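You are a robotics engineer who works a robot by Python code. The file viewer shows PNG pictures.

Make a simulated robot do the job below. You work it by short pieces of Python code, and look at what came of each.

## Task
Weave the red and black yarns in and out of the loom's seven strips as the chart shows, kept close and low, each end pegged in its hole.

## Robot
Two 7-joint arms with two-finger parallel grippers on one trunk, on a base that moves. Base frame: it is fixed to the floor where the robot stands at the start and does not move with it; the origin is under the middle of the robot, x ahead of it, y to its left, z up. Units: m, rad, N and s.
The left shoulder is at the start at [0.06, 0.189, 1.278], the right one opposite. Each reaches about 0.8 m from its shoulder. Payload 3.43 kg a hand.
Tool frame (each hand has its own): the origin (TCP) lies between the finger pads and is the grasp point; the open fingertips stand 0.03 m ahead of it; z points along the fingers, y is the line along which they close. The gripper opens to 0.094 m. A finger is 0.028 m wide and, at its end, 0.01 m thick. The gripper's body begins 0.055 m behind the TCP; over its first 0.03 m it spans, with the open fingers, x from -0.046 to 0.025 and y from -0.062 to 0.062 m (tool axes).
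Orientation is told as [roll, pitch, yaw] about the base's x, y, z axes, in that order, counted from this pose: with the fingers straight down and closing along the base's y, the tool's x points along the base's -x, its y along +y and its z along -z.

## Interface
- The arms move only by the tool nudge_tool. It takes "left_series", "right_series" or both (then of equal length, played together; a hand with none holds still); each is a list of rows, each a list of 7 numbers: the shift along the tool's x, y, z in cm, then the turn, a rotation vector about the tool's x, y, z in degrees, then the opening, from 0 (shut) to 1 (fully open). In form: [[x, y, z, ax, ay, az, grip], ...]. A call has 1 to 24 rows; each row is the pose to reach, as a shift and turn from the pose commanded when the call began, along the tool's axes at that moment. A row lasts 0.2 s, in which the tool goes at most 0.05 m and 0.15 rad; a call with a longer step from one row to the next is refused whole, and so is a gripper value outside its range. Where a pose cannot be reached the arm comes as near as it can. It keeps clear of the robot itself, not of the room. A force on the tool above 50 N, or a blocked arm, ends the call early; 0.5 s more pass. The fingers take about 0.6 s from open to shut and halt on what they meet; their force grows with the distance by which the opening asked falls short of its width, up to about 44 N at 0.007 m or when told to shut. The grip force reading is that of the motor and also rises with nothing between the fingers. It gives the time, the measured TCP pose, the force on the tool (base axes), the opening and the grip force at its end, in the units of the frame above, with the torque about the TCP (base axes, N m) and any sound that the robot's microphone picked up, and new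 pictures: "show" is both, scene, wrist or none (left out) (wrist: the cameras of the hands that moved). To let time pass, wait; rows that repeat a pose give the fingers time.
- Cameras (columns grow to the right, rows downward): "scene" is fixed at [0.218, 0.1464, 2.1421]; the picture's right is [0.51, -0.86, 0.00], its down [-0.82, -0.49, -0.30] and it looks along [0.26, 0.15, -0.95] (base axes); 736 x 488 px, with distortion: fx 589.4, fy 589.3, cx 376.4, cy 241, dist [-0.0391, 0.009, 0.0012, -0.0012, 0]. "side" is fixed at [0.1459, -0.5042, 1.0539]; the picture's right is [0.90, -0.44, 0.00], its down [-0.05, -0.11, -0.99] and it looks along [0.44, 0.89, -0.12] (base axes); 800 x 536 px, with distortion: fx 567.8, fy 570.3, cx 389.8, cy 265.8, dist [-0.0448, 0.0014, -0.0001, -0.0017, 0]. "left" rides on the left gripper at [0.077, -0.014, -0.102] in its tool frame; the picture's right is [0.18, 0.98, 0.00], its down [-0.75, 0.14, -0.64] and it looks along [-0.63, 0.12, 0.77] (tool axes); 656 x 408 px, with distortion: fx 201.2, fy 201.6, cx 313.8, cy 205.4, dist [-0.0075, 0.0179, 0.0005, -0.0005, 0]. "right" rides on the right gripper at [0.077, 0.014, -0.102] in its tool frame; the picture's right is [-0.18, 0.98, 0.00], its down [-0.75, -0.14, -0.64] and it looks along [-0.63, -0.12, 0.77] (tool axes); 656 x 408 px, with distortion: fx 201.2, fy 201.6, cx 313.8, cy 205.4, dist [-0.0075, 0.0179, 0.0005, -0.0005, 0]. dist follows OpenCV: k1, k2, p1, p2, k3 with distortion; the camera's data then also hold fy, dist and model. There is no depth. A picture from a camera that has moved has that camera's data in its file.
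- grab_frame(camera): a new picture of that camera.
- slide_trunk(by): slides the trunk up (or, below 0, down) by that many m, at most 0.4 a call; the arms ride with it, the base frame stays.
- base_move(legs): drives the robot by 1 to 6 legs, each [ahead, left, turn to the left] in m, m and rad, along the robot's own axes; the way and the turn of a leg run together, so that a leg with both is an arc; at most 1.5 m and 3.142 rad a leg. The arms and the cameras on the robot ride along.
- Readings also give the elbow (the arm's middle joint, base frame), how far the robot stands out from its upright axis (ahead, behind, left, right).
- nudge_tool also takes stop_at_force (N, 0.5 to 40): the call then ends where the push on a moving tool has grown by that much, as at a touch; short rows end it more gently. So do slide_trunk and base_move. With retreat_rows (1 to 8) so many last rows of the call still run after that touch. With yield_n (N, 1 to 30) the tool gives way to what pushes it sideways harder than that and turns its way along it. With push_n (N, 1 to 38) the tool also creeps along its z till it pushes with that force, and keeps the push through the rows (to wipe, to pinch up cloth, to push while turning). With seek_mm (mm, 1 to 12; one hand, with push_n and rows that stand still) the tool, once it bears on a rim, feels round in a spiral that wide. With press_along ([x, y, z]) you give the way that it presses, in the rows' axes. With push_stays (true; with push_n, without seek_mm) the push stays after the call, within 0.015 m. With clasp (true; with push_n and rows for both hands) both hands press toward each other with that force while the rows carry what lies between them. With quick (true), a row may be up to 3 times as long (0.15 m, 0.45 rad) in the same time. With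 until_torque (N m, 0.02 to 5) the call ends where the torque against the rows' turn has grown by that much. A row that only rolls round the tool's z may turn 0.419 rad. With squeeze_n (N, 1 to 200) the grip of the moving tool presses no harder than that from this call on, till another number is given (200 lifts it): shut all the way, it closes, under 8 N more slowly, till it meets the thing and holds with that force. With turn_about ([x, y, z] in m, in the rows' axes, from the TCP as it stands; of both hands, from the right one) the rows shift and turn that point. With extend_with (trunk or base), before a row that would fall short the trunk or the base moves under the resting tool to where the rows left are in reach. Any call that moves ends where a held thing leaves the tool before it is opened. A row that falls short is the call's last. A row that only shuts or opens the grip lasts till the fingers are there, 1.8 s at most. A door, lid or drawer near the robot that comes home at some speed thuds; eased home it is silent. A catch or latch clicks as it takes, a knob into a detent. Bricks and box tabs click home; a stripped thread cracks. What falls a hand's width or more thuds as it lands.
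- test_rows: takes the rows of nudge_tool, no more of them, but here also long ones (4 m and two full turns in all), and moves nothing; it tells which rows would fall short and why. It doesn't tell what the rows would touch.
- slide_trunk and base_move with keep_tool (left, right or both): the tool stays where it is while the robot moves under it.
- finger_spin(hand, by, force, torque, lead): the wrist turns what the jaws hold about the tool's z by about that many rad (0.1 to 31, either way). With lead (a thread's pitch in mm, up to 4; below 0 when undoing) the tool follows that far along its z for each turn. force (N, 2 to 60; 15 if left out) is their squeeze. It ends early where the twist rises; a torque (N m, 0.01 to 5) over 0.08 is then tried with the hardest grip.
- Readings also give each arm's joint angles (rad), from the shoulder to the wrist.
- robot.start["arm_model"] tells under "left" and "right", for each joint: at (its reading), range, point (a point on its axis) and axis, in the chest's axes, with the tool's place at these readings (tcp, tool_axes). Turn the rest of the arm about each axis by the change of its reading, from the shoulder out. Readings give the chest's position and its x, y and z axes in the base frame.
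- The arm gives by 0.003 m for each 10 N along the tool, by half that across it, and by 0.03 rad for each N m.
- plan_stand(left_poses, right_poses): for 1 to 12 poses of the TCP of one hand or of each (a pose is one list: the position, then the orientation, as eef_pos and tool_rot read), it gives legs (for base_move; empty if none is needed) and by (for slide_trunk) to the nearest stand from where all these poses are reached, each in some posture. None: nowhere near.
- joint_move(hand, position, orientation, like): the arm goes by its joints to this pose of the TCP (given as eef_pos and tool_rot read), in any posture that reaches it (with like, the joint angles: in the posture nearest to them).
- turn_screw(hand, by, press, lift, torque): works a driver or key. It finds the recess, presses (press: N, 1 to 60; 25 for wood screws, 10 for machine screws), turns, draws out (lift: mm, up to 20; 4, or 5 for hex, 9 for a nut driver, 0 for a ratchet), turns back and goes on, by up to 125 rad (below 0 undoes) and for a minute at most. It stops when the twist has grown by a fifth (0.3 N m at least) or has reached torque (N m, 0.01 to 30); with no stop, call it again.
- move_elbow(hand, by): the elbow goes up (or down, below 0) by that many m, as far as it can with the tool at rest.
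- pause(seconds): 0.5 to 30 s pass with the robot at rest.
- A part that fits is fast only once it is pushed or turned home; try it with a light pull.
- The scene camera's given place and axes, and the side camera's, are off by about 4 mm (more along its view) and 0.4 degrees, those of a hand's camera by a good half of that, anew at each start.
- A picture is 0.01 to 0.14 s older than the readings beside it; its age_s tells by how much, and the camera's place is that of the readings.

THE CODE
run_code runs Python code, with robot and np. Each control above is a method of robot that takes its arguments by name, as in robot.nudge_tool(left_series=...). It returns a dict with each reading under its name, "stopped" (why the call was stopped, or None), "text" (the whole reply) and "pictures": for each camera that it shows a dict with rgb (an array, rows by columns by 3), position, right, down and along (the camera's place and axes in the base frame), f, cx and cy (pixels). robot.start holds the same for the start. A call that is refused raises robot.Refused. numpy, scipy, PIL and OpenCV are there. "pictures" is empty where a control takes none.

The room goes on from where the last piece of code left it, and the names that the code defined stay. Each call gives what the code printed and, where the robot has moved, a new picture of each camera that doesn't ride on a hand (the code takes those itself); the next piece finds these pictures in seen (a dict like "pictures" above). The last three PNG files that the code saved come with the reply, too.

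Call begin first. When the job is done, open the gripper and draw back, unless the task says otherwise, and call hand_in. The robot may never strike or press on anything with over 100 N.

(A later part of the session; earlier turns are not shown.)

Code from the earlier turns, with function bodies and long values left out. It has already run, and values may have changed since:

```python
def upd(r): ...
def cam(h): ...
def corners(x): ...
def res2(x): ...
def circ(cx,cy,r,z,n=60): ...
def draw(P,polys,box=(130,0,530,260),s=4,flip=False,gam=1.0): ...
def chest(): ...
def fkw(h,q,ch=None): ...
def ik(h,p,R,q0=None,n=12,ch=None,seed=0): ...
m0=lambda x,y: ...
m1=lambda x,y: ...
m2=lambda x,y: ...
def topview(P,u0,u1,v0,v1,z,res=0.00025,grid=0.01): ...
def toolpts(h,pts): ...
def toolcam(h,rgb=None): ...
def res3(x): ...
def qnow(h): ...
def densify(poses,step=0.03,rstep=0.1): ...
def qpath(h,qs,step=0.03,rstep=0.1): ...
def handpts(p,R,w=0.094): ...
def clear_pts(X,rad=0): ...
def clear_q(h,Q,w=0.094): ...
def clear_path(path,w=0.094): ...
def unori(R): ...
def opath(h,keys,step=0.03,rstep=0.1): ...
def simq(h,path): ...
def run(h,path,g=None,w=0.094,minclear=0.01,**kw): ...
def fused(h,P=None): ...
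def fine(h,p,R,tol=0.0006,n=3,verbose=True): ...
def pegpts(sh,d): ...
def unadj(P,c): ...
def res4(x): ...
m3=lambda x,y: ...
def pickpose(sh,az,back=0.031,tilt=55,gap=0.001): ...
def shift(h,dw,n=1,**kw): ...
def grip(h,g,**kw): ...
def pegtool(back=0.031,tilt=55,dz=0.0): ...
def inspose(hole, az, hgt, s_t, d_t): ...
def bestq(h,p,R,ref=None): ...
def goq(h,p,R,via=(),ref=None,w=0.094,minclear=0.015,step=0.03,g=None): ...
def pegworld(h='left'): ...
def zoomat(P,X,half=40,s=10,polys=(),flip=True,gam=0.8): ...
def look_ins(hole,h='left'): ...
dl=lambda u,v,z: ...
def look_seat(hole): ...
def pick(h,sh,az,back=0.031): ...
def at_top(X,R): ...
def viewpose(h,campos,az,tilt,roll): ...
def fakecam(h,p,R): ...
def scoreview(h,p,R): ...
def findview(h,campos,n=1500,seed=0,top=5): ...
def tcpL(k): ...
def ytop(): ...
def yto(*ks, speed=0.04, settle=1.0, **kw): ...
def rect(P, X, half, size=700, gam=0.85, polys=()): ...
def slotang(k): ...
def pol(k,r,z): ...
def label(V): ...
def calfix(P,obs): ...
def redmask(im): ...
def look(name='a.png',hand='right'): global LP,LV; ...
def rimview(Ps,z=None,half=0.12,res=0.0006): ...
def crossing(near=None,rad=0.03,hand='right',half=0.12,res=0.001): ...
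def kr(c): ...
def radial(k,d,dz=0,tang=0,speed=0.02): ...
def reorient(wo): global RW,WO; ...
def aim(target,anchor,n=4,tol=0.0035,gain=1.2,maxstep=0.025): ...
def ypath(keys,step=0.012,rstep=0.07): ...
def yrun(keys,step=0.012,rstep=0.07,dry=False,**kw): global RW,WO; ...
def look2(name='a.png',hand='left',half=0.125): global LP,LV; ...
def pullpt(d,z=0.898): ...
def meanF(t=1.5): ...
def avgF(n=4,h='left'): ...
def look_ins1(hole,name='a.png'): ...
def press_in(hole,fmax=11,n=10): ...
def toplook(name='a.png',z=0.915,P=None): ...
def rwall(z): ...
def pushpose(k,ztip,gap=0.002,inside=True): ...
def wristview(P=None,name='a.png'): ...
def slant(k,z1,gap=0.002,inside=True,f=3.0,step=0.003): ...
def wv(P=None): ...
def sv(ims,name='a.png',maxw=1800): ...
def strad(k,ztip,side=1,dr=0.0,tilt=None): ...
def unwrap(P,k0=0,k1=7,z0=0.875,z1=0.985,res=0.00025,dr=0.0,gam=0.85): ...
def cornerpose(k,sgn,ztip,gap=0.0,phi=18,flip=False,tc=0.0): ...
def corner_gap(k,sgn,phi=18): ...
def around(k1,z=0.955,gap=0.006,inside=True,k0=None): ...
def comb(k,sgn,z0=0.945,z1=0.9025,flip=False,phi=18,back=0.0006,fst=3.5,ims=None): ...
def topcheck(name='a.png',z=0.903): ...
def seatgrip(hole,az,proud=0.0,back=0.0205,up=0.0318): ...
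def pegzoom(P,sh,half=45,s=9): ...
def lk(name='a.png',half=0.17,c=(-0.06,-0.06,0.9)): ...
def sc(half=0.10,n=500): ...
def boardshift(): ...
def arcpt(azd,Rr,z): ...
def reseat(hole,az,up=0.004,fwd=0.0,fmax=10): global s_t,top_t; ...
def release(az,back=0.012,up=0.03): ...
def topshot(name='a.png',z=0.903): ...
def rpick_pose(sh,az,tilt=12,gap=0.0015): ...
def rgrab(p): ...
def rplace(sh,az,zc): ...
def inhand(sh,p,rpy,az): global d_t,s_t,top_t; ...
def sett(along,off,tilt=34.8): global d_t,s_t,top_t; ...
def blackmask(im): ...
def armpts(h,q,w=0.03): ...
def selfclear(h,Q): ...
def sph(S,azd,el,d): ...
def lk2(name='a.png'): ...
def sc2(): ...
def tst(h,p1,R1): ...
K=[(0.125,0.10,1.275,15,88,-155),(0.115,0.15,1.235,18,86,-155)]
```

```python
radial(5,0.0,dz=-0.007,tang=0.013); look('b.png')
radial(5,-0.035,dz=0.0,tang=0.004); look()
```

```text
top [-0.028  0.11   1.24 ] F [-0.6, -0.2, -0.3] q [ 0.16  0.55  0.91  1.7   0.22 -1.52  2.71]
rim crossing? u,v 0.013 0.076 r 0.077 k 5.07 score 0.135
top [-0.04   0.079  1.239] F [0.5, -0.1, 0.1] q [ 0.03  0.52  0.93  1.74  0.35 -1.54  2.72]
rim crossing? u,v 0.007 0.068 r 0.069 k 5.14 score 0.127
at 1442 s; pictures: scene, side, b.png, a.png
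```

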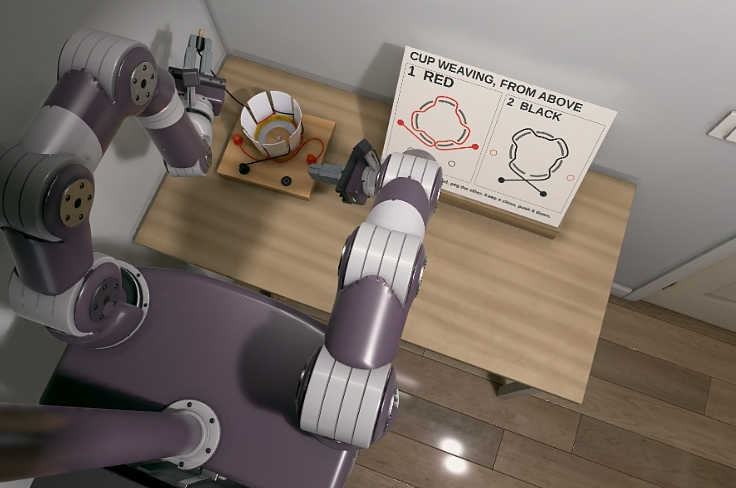

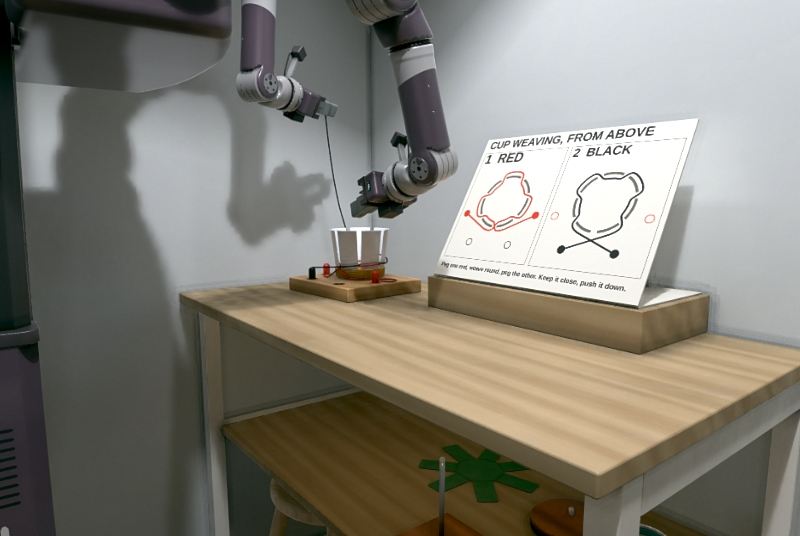

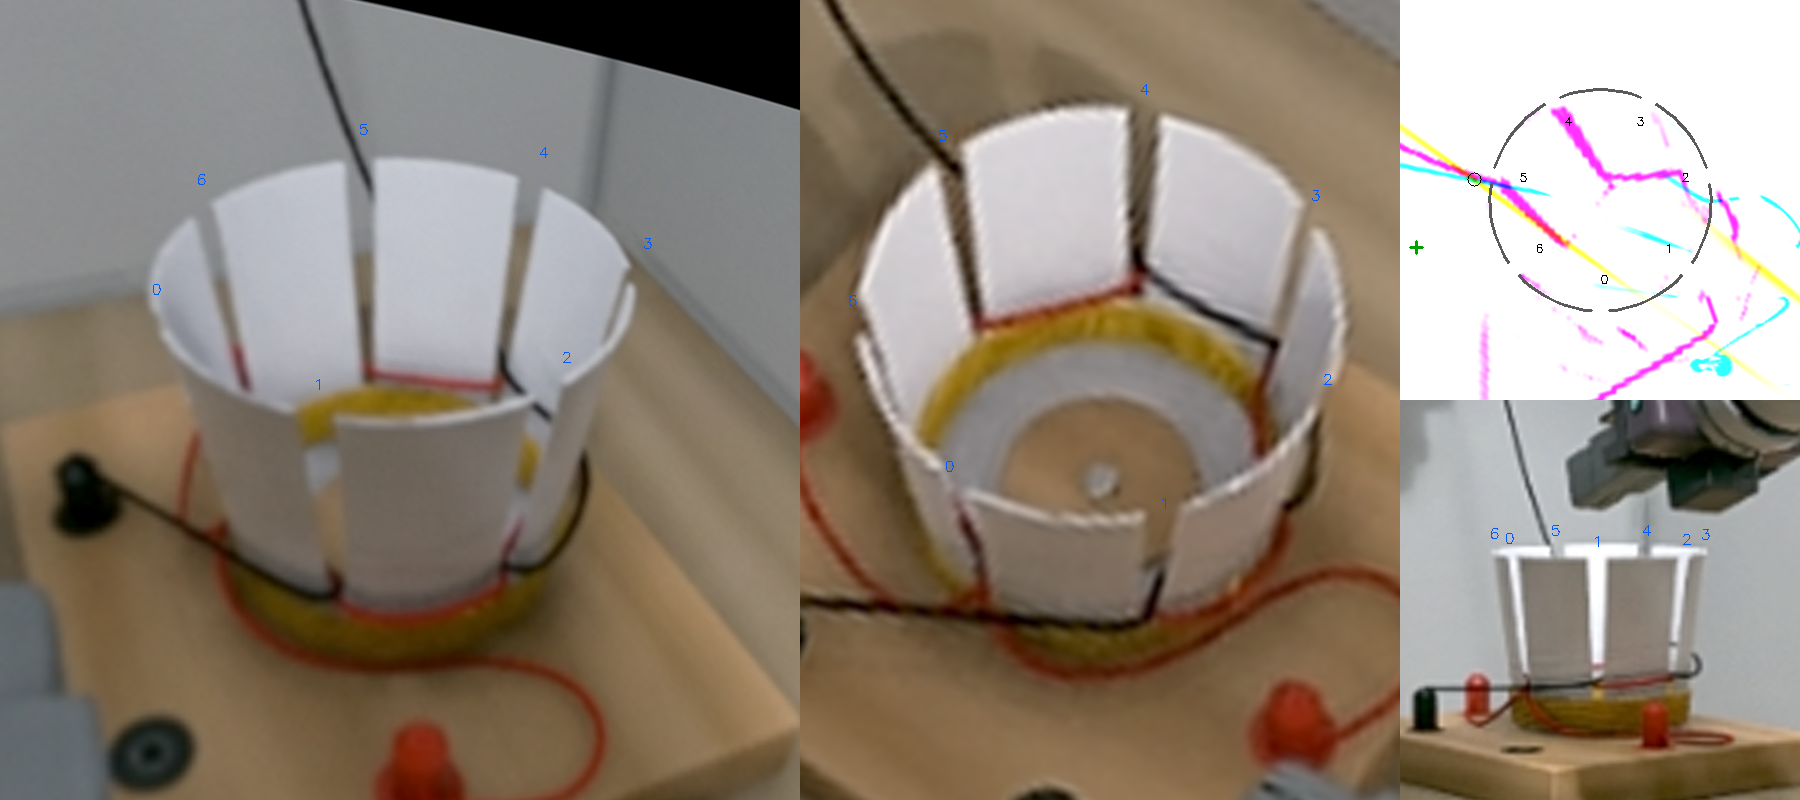

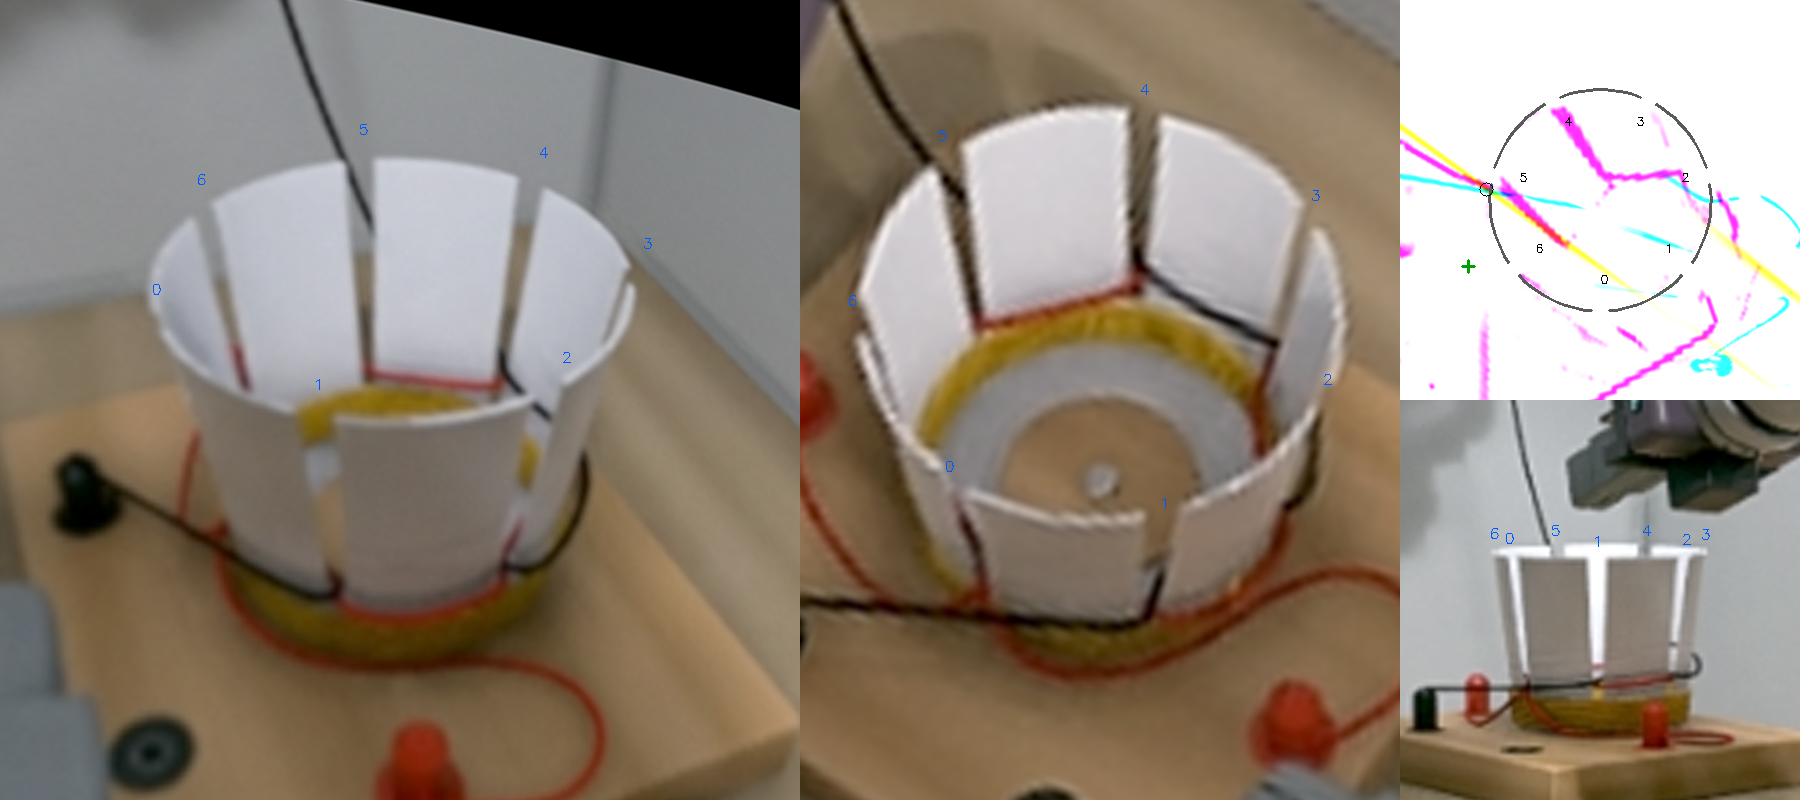

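```python
yto((-0.025,0.06,1.248),speed=0.015,settle=1.0); look('b.png')
yto((-0.03,0.02,1.245),speed=0.02,settle=1.0); look()
```

```text
top [-0.026  0.058  1.249] F [-0.7, 0.4, -0.2] q [-0.04  0.52  0.9   1.71  0.42 -1.5   2.71]
rim crossing? u,v 0.009 0.057 r 0.058 k 5.08 score 0.277
top [-0.029  0.021  1.245] F [0.0, 0.4, -0.2] q [-0.17  0.54  0.9   1.69  0.55 -1.49  2.69]
rim crossing? u,v 0.011 0.062 r 0.063 k 5.06 score 0.118
at 1449 s; pictures: scene, side, b.png, a.png
```

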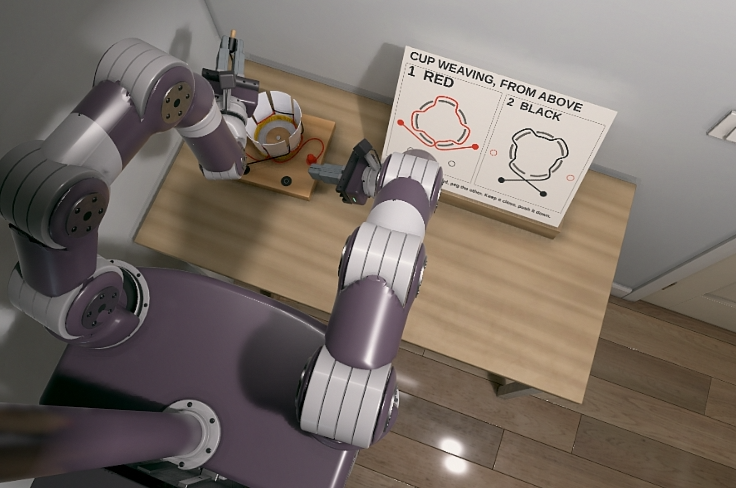

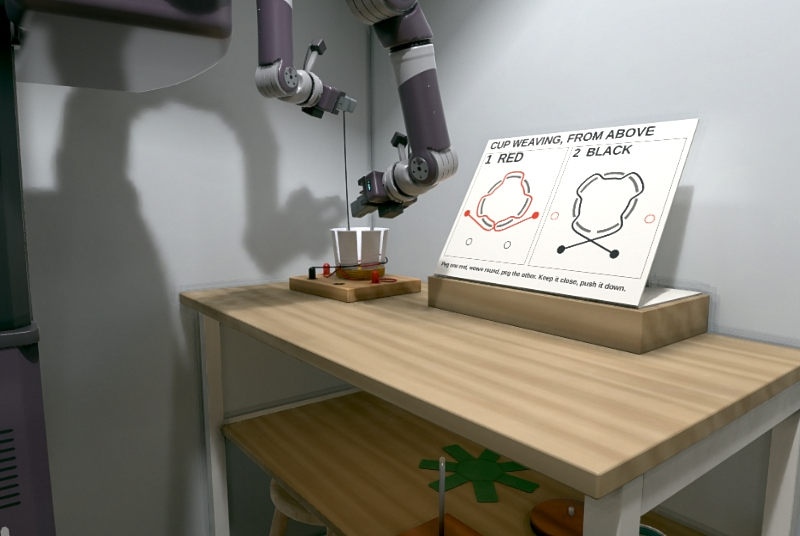

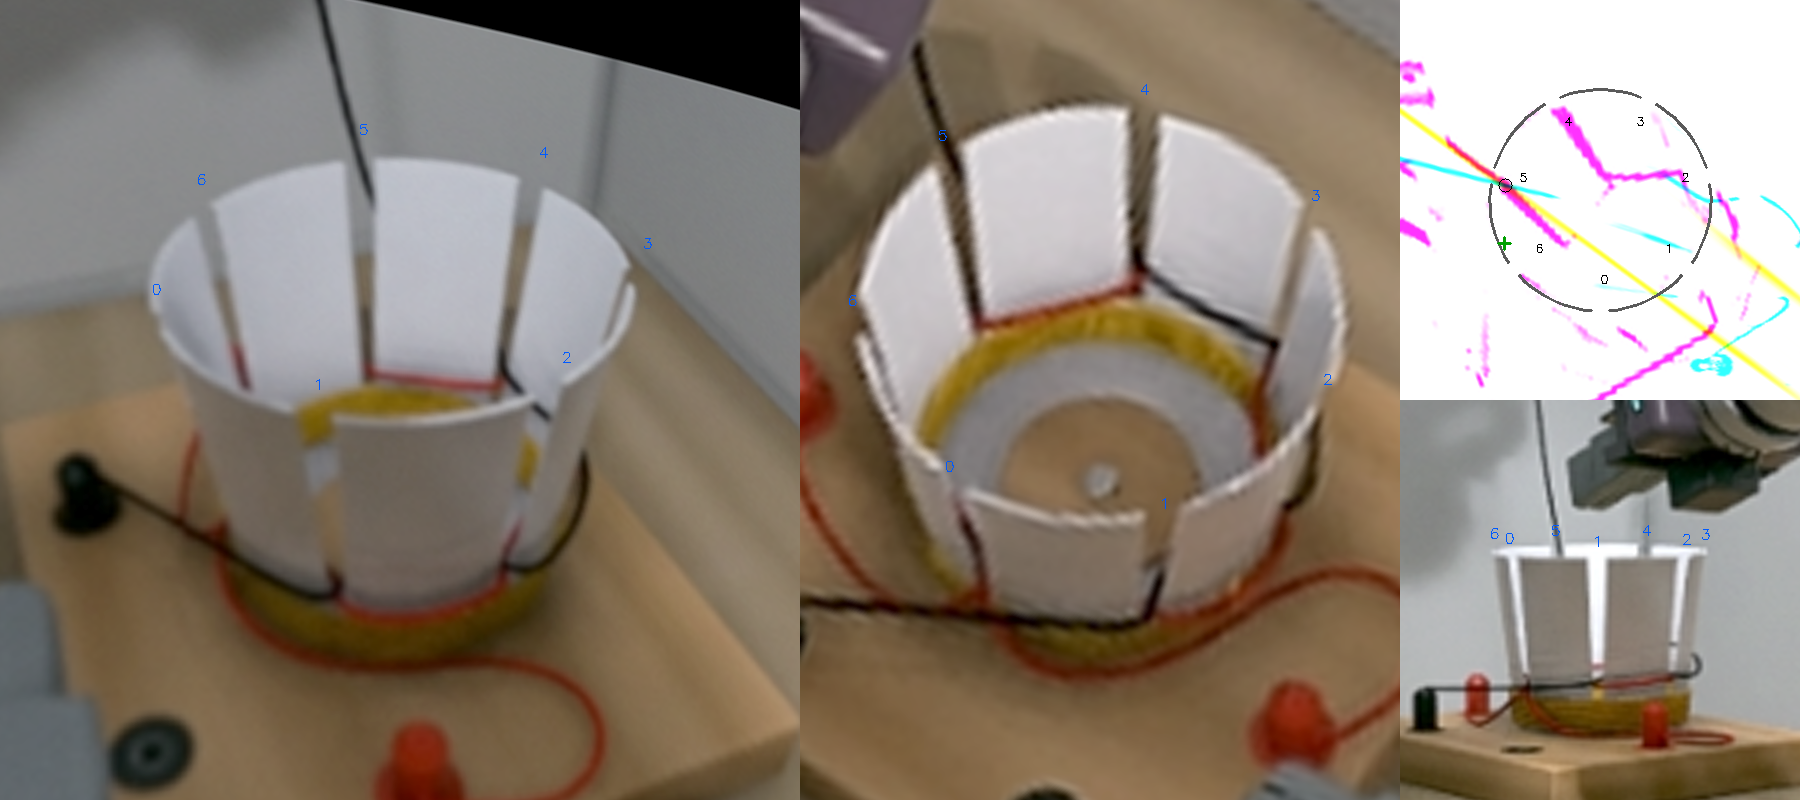

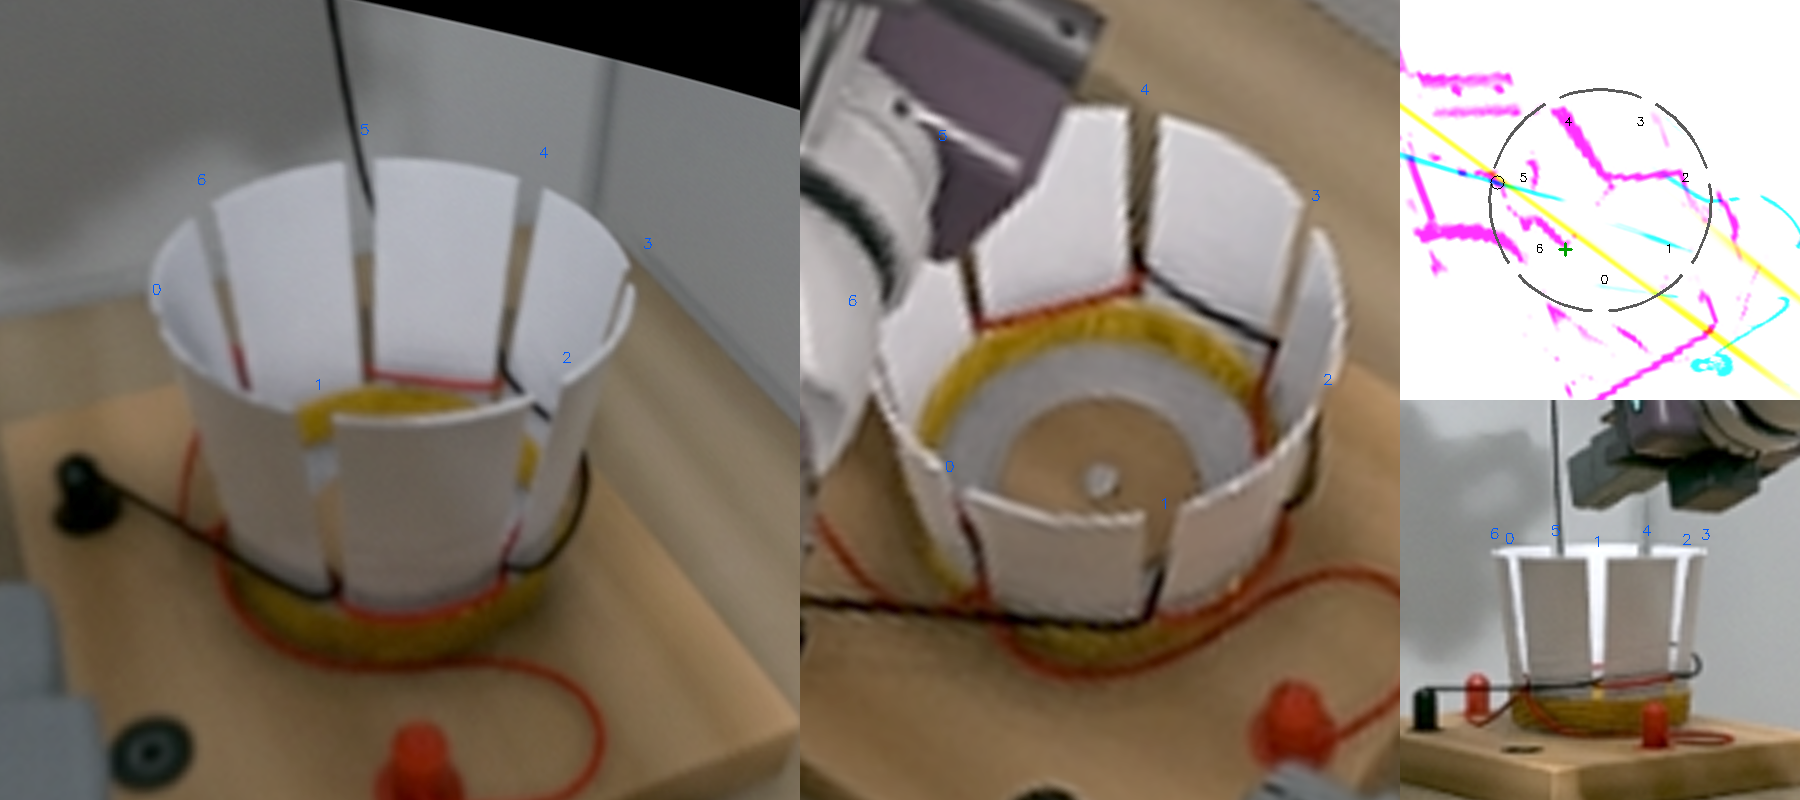

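```python
K=[(-0.07,-0.01,1.225,15,84,-155),(-0.10,-0.02,1.195,15,78,-155)]
yrun(K,step=0.007,stop_at_force=2.5); upd(robot.pause(seconds=1)); look('b.png')
K=[(-0.125,-0.02,1.165,15,70,-155)]
yrun(K,step=0.007,stop_at_force=2.5); upd(robot.pause(seconds=1)); look()
```

```text
17 17 {'wallL': 0.17, 'wallB': 0.213, 'table': 0.312, 'cup': 0.207, 'board': 0.289, 'chart': 0.287}
[[-0.17  0.84  0.4   2.04  0.54 -1.61  2.78]
 [-0.24  0.87  0.4   2.11  0.59 -1.67  2.84]
 [-0.31  0.91  0.4   2.16  0.64 -1.67  2.9 ]
 [-0.35  0.93  0.4   2.18  0.66 -1.65  2.93]]
left t 1453.1 pos [0.5555 0.6269 1.2109] rot [-1.101  1.09   2.508] F [-0.7, -0.3, 0.1] w 0.0142 gf 43.9 q [-0.367, 0.531, 1.012, 1.78, 0.682, -1.501, 2.824] stop None
rim crossing? u,v -0.052 -0.004 r 0.052 k 0.09 score 0.069
7 7 {'wallL': 0.179, 'wallB': 0.28, 'table': 0.294, 'cup': 0.181, 'board': 0.277, 'chart': 0.289}
[[-0.36  0.93  0.4   2.19  0.66 -1.64  2.94]
 [-0.37  0.92  0.44  2.2   0.65 -1.55  2.97]
 [-0.37  0.92  0.44  2.2   0.65 -1.55  2.97]]
left t 1456.1 pos [0.533  0.6217 1.1817] rot [-0.865  1.025  2.705] F [0.2, 0.9, 0.2] w 0.0142 gf 43.6 q [-0.379, 0.536, 1.033, 1.815, 0.661, -1.417, 2.866] stop None
rim crossing? u,v -0.069 0.004 r 0.069 k 6.93 score 0.013
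at 1457 s; pictures: scene, side, b.png, a.png
```

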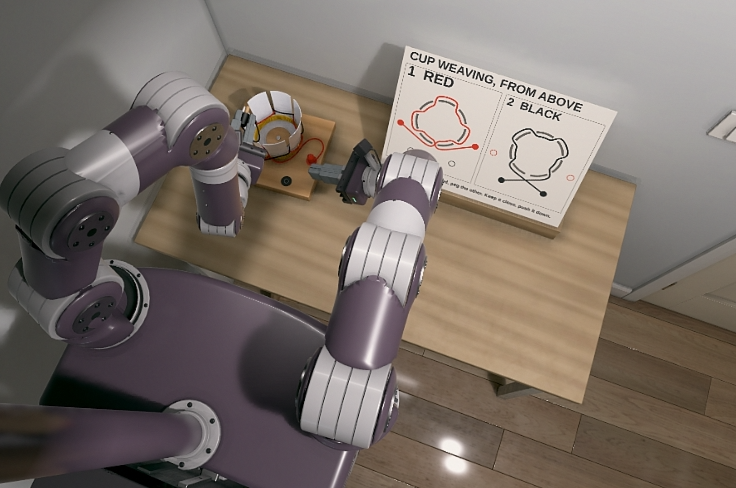

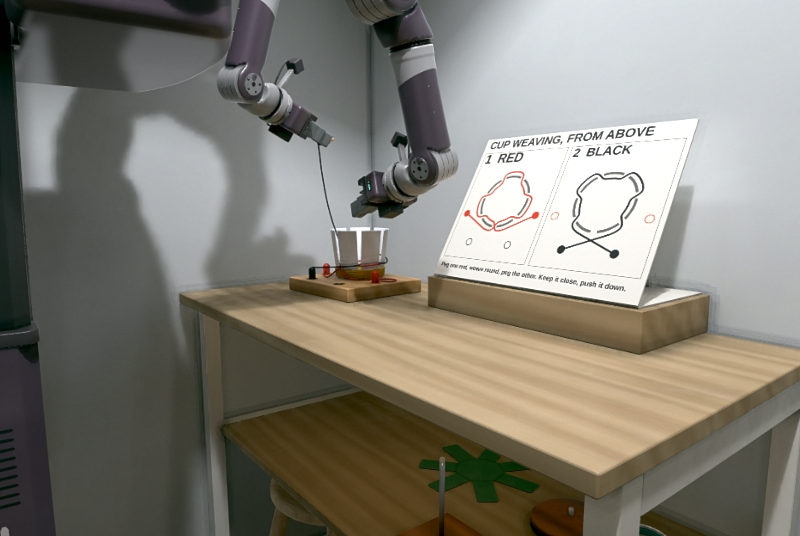

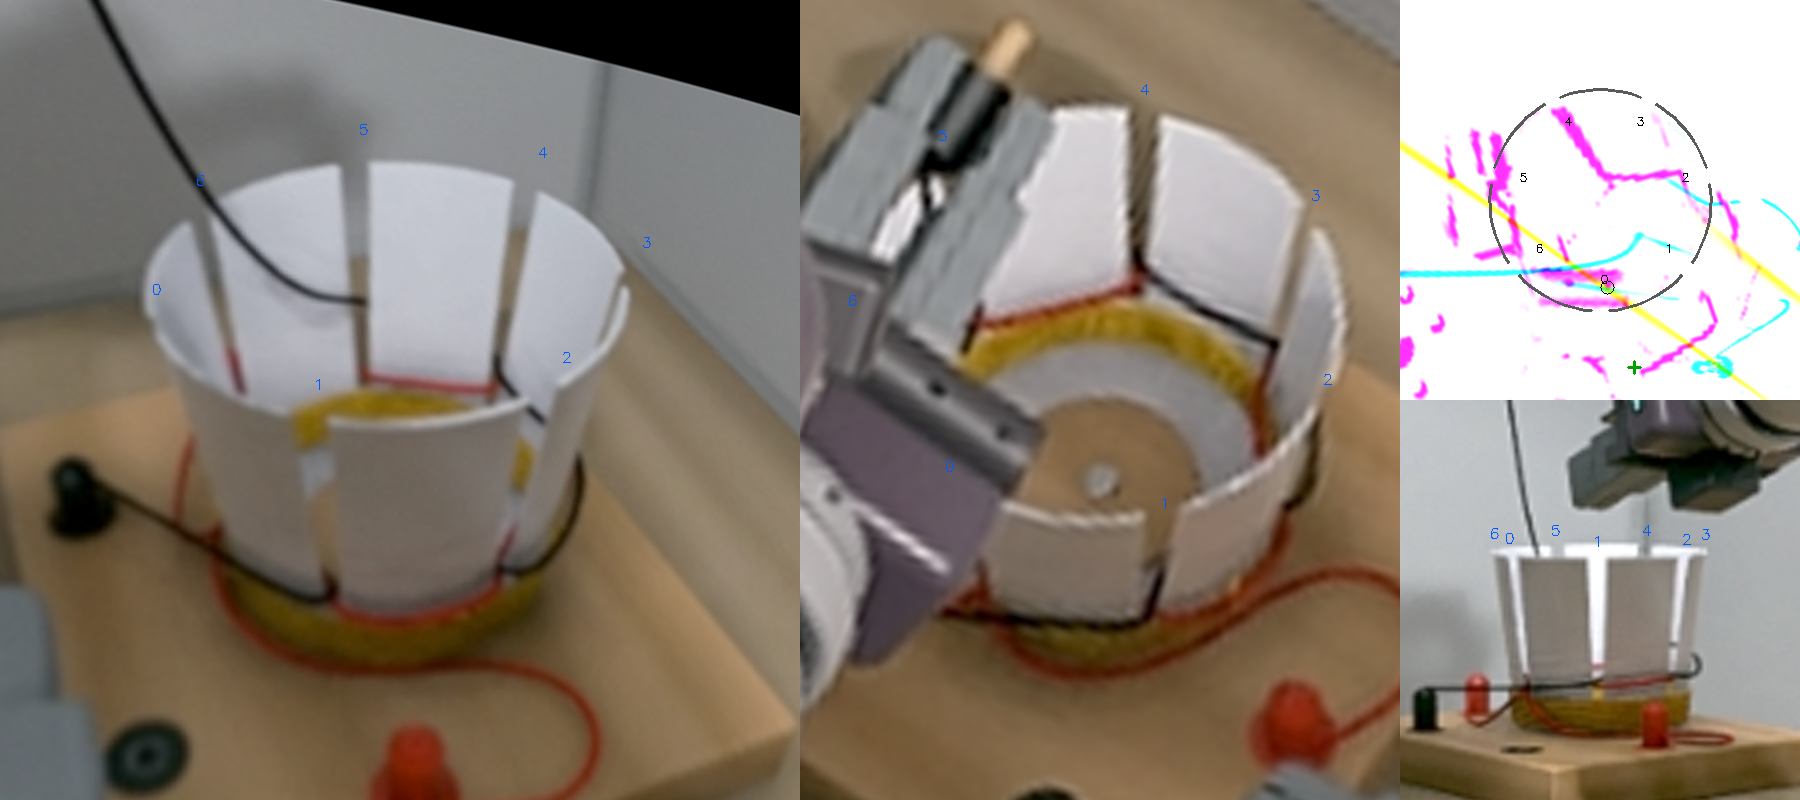

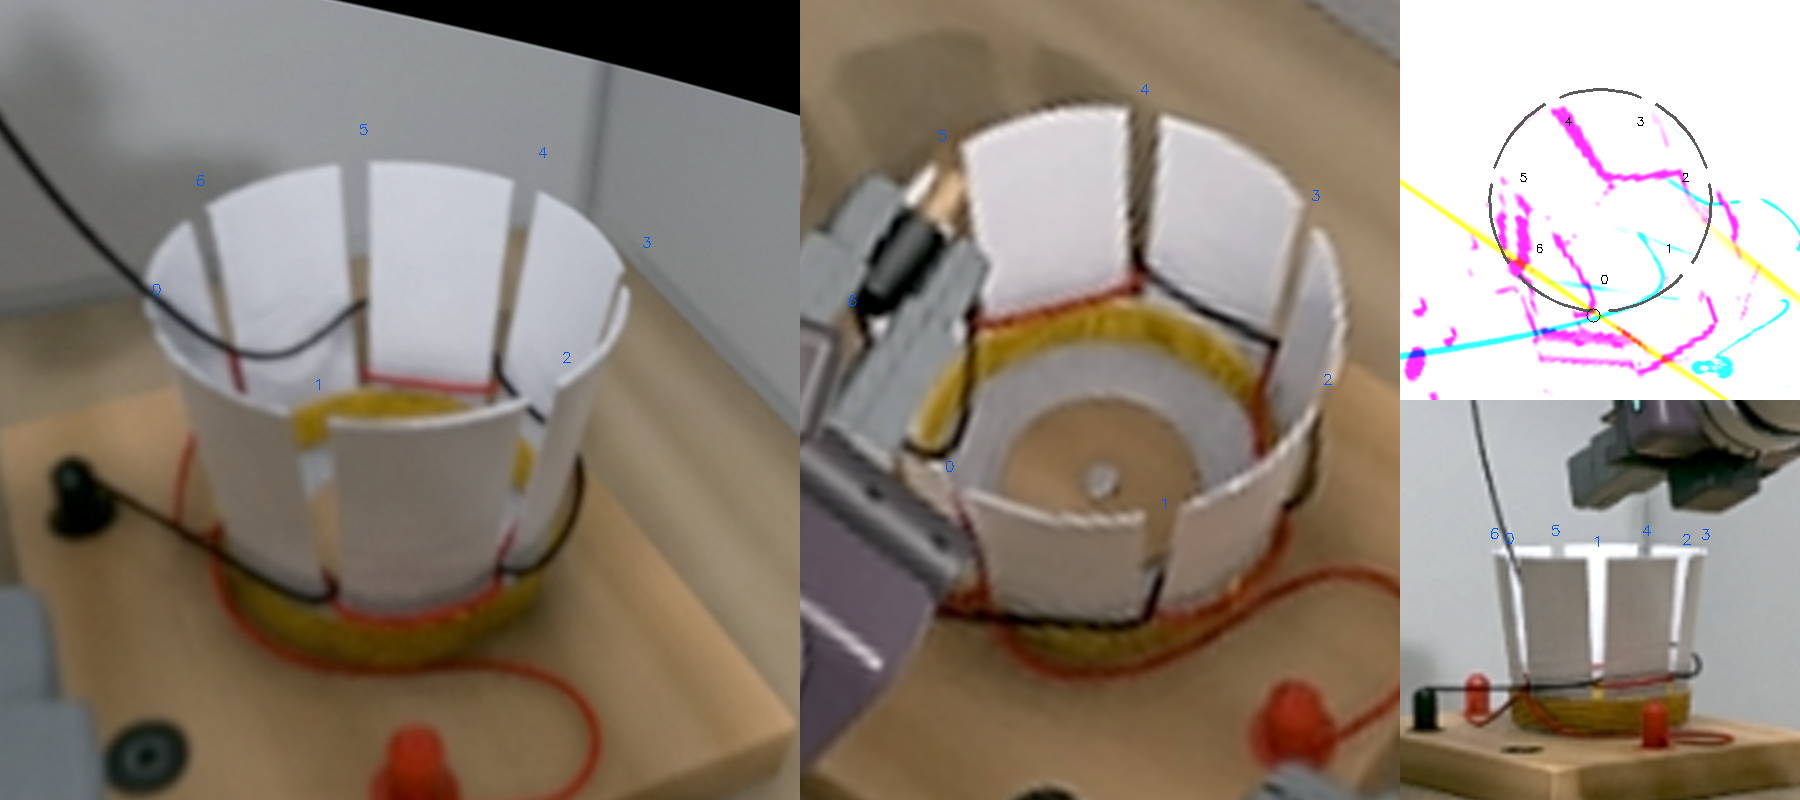

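```python
K=[(-0.115,-0.015,1.195,15,76,-153),(-0.08,0.015,1.215,10,80,-153),(-0.055,0.045,1.225,5,82,-153)]
yrun(K,step=0.007,stop_at_force=2.5); upd(robot.pause(seconds=1)); look()
```

```text
21 21 {'wallL': 0.125, 'wallB': 0.241, 'table': 0.296, 'cup': 0.185, 'board': 0.279, 'chart': 0.292}
[[-0.37  0.94  0.4   2.22  0.65 -1.58  2.97]
 [-0.3   0.91  0.4   2.24  0.6  -1.68  2.9 ]
 [-0.14  0.89  0.4   2.22  0.39 -1.73  2.81]
 [ 0.05  0.87  0.4   2.18  0.13 -1.73  2.71]
 [ 0.1   0.86  0.4   2.16  0.05 -1.71  2.69]]
left t 1462.3 pos [0.5825 0.7028 1.2401] rot [-1.253  1.078  2.193] F [0.5, -0.2, -0.6] w 0.0142 gf 43.7 q [0.094, 0.497, 0.962, 1.798, 0.063, -1.538, 2.676] stop None
rim crossing? u,v -0.014 0.042 r 0.044 k 5.62 score 0.099
at 1464 s; pictures: scene, side, a.png
```

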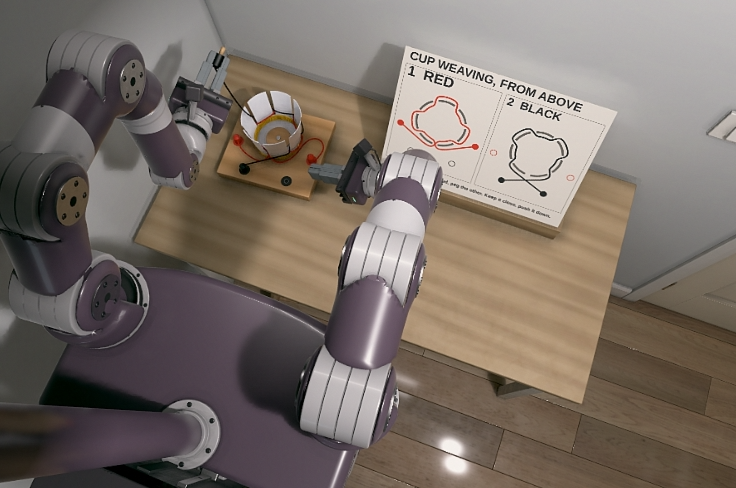

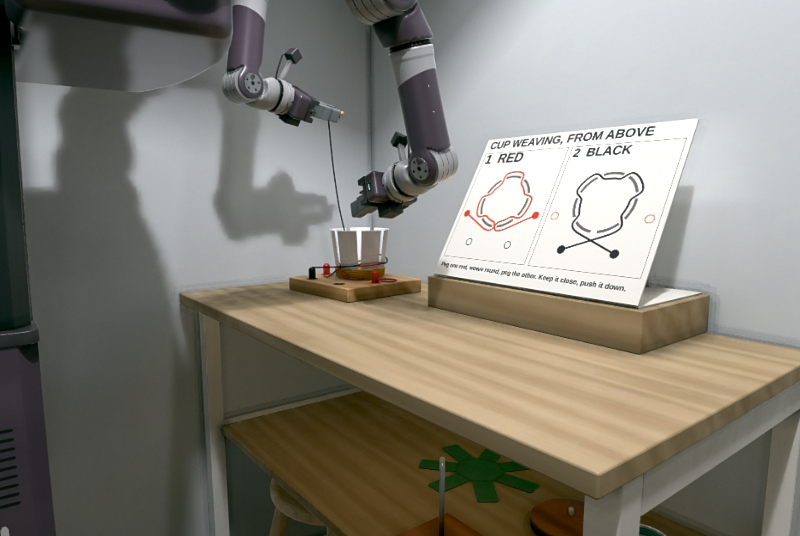

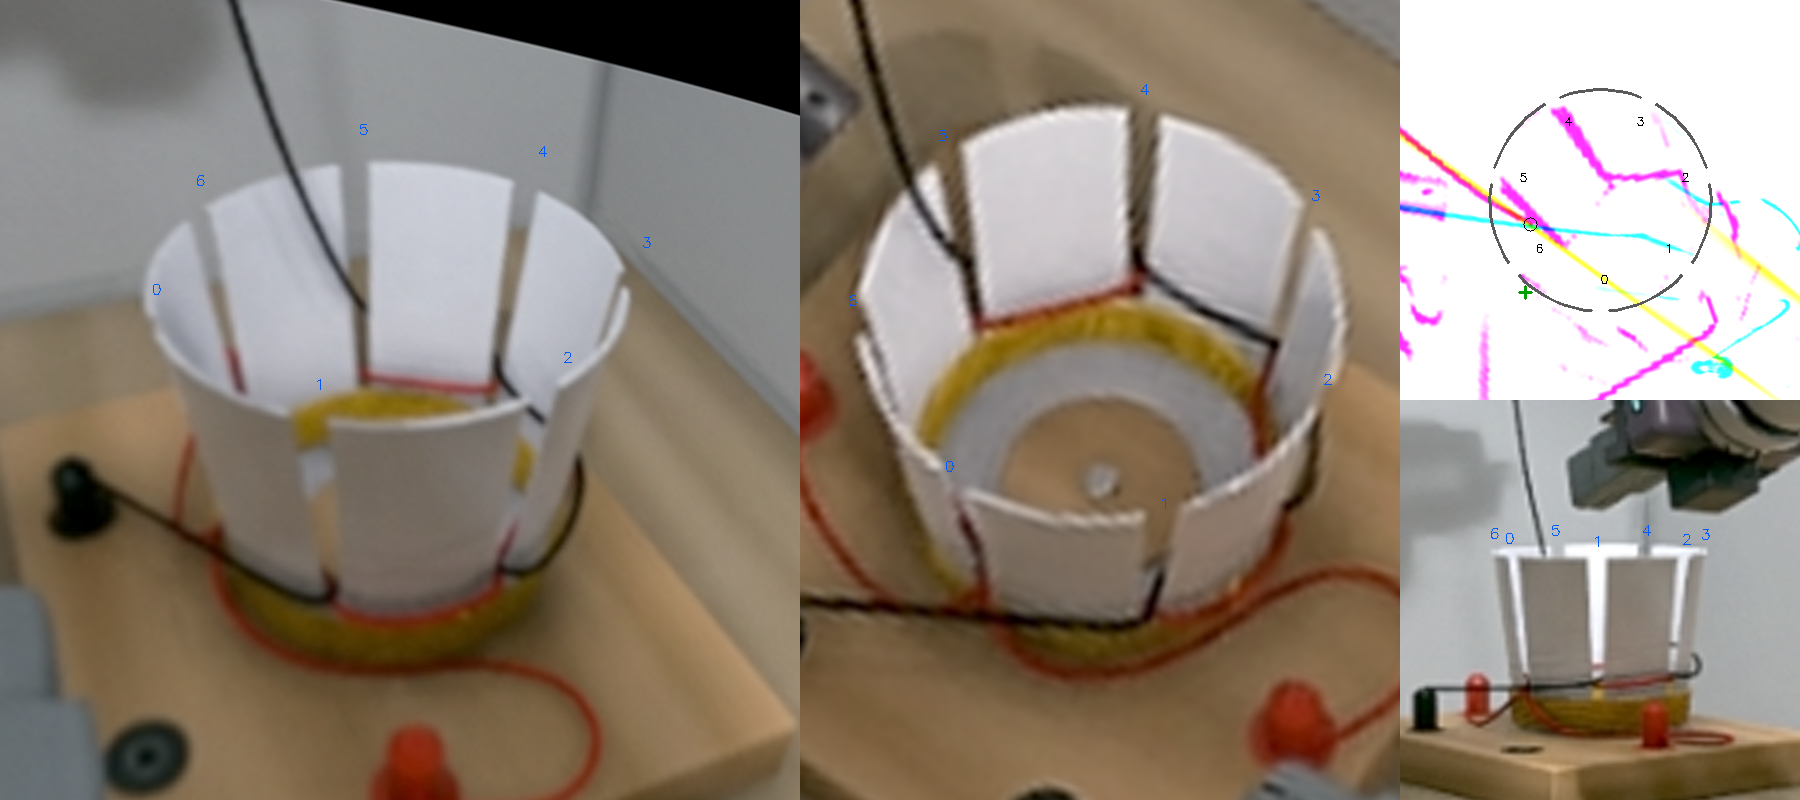

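```python
yto((-0.068,0.05,1.21),speed=0.015,settle=1.0)
c=aim(pol(6,0.058,0),pol(5,0.056,0),n=2); look()
```

```text
top [-0.066  0.05   1.212] F [-0.3, 0.8, 0.4] q [ 0.12  0.53  1.    1.78  0.04 -1.6   2.68]
  cross [-0.023  0.046] (5.77, 0.051) score 0.0243 err [-0.013 -0.001]
top [-0.083  0.049  1.201] F [-0.6, -0.4, 0.0] q [ 0.12  0.55  1.04  1.78  0.03 -1.67  2.67]
  cross [-0.036  0.045] (6.0, 0.058) score 0.032 err [-0.  0.]
rim crossing? u,v -0.035 0.046 r 0.057 k 5.98 score 0.021
at 1469 s; pictures: scene, side, a.png
```

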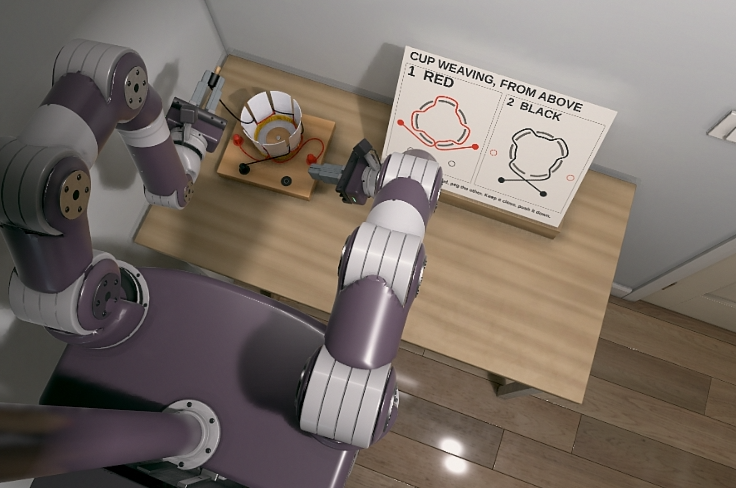

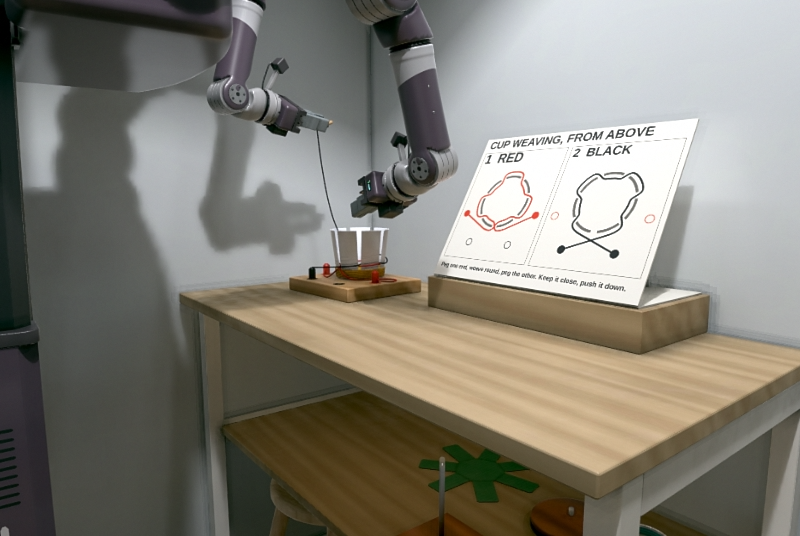

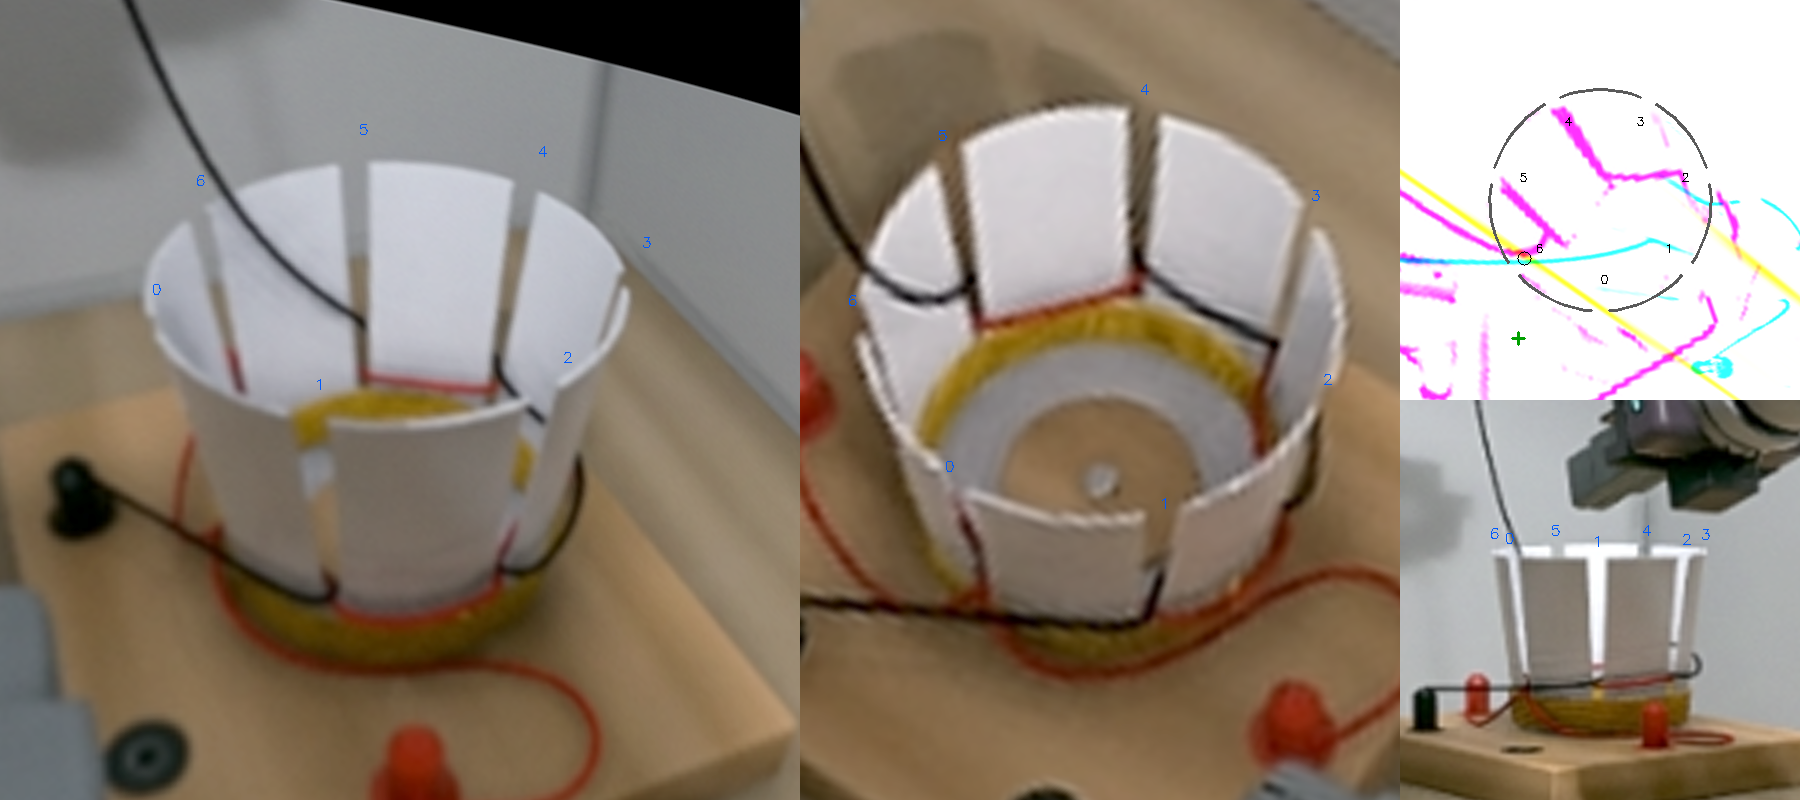

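```python
radial(6,0.025,dz=-0.012,tang=0.002); look('b.png')
radial(6,0.025,dz=-0.015); look()
```

```text
top [-0.1    0.068  1.19 ] F [0.0, -0.2, 0.2] q [ 0.22  0.58  1.08  1.77 -0.07 -1.73  2.65]
rim crossing? u,v -0.051 0.04 r 0.065 k 6.26 score 0.024
top [-0.117  0.087  1.174] F [0.3, -0.5, 0.2] q [ 0.33  0.64  1.12  1.73 -0.17 -1.77  2.61]
rim crossing? u,v -0.065 0.059 r 0.088 k 6.17 score 0.006
at 1476 s; pictures: scene, side, b.png, a.png
```

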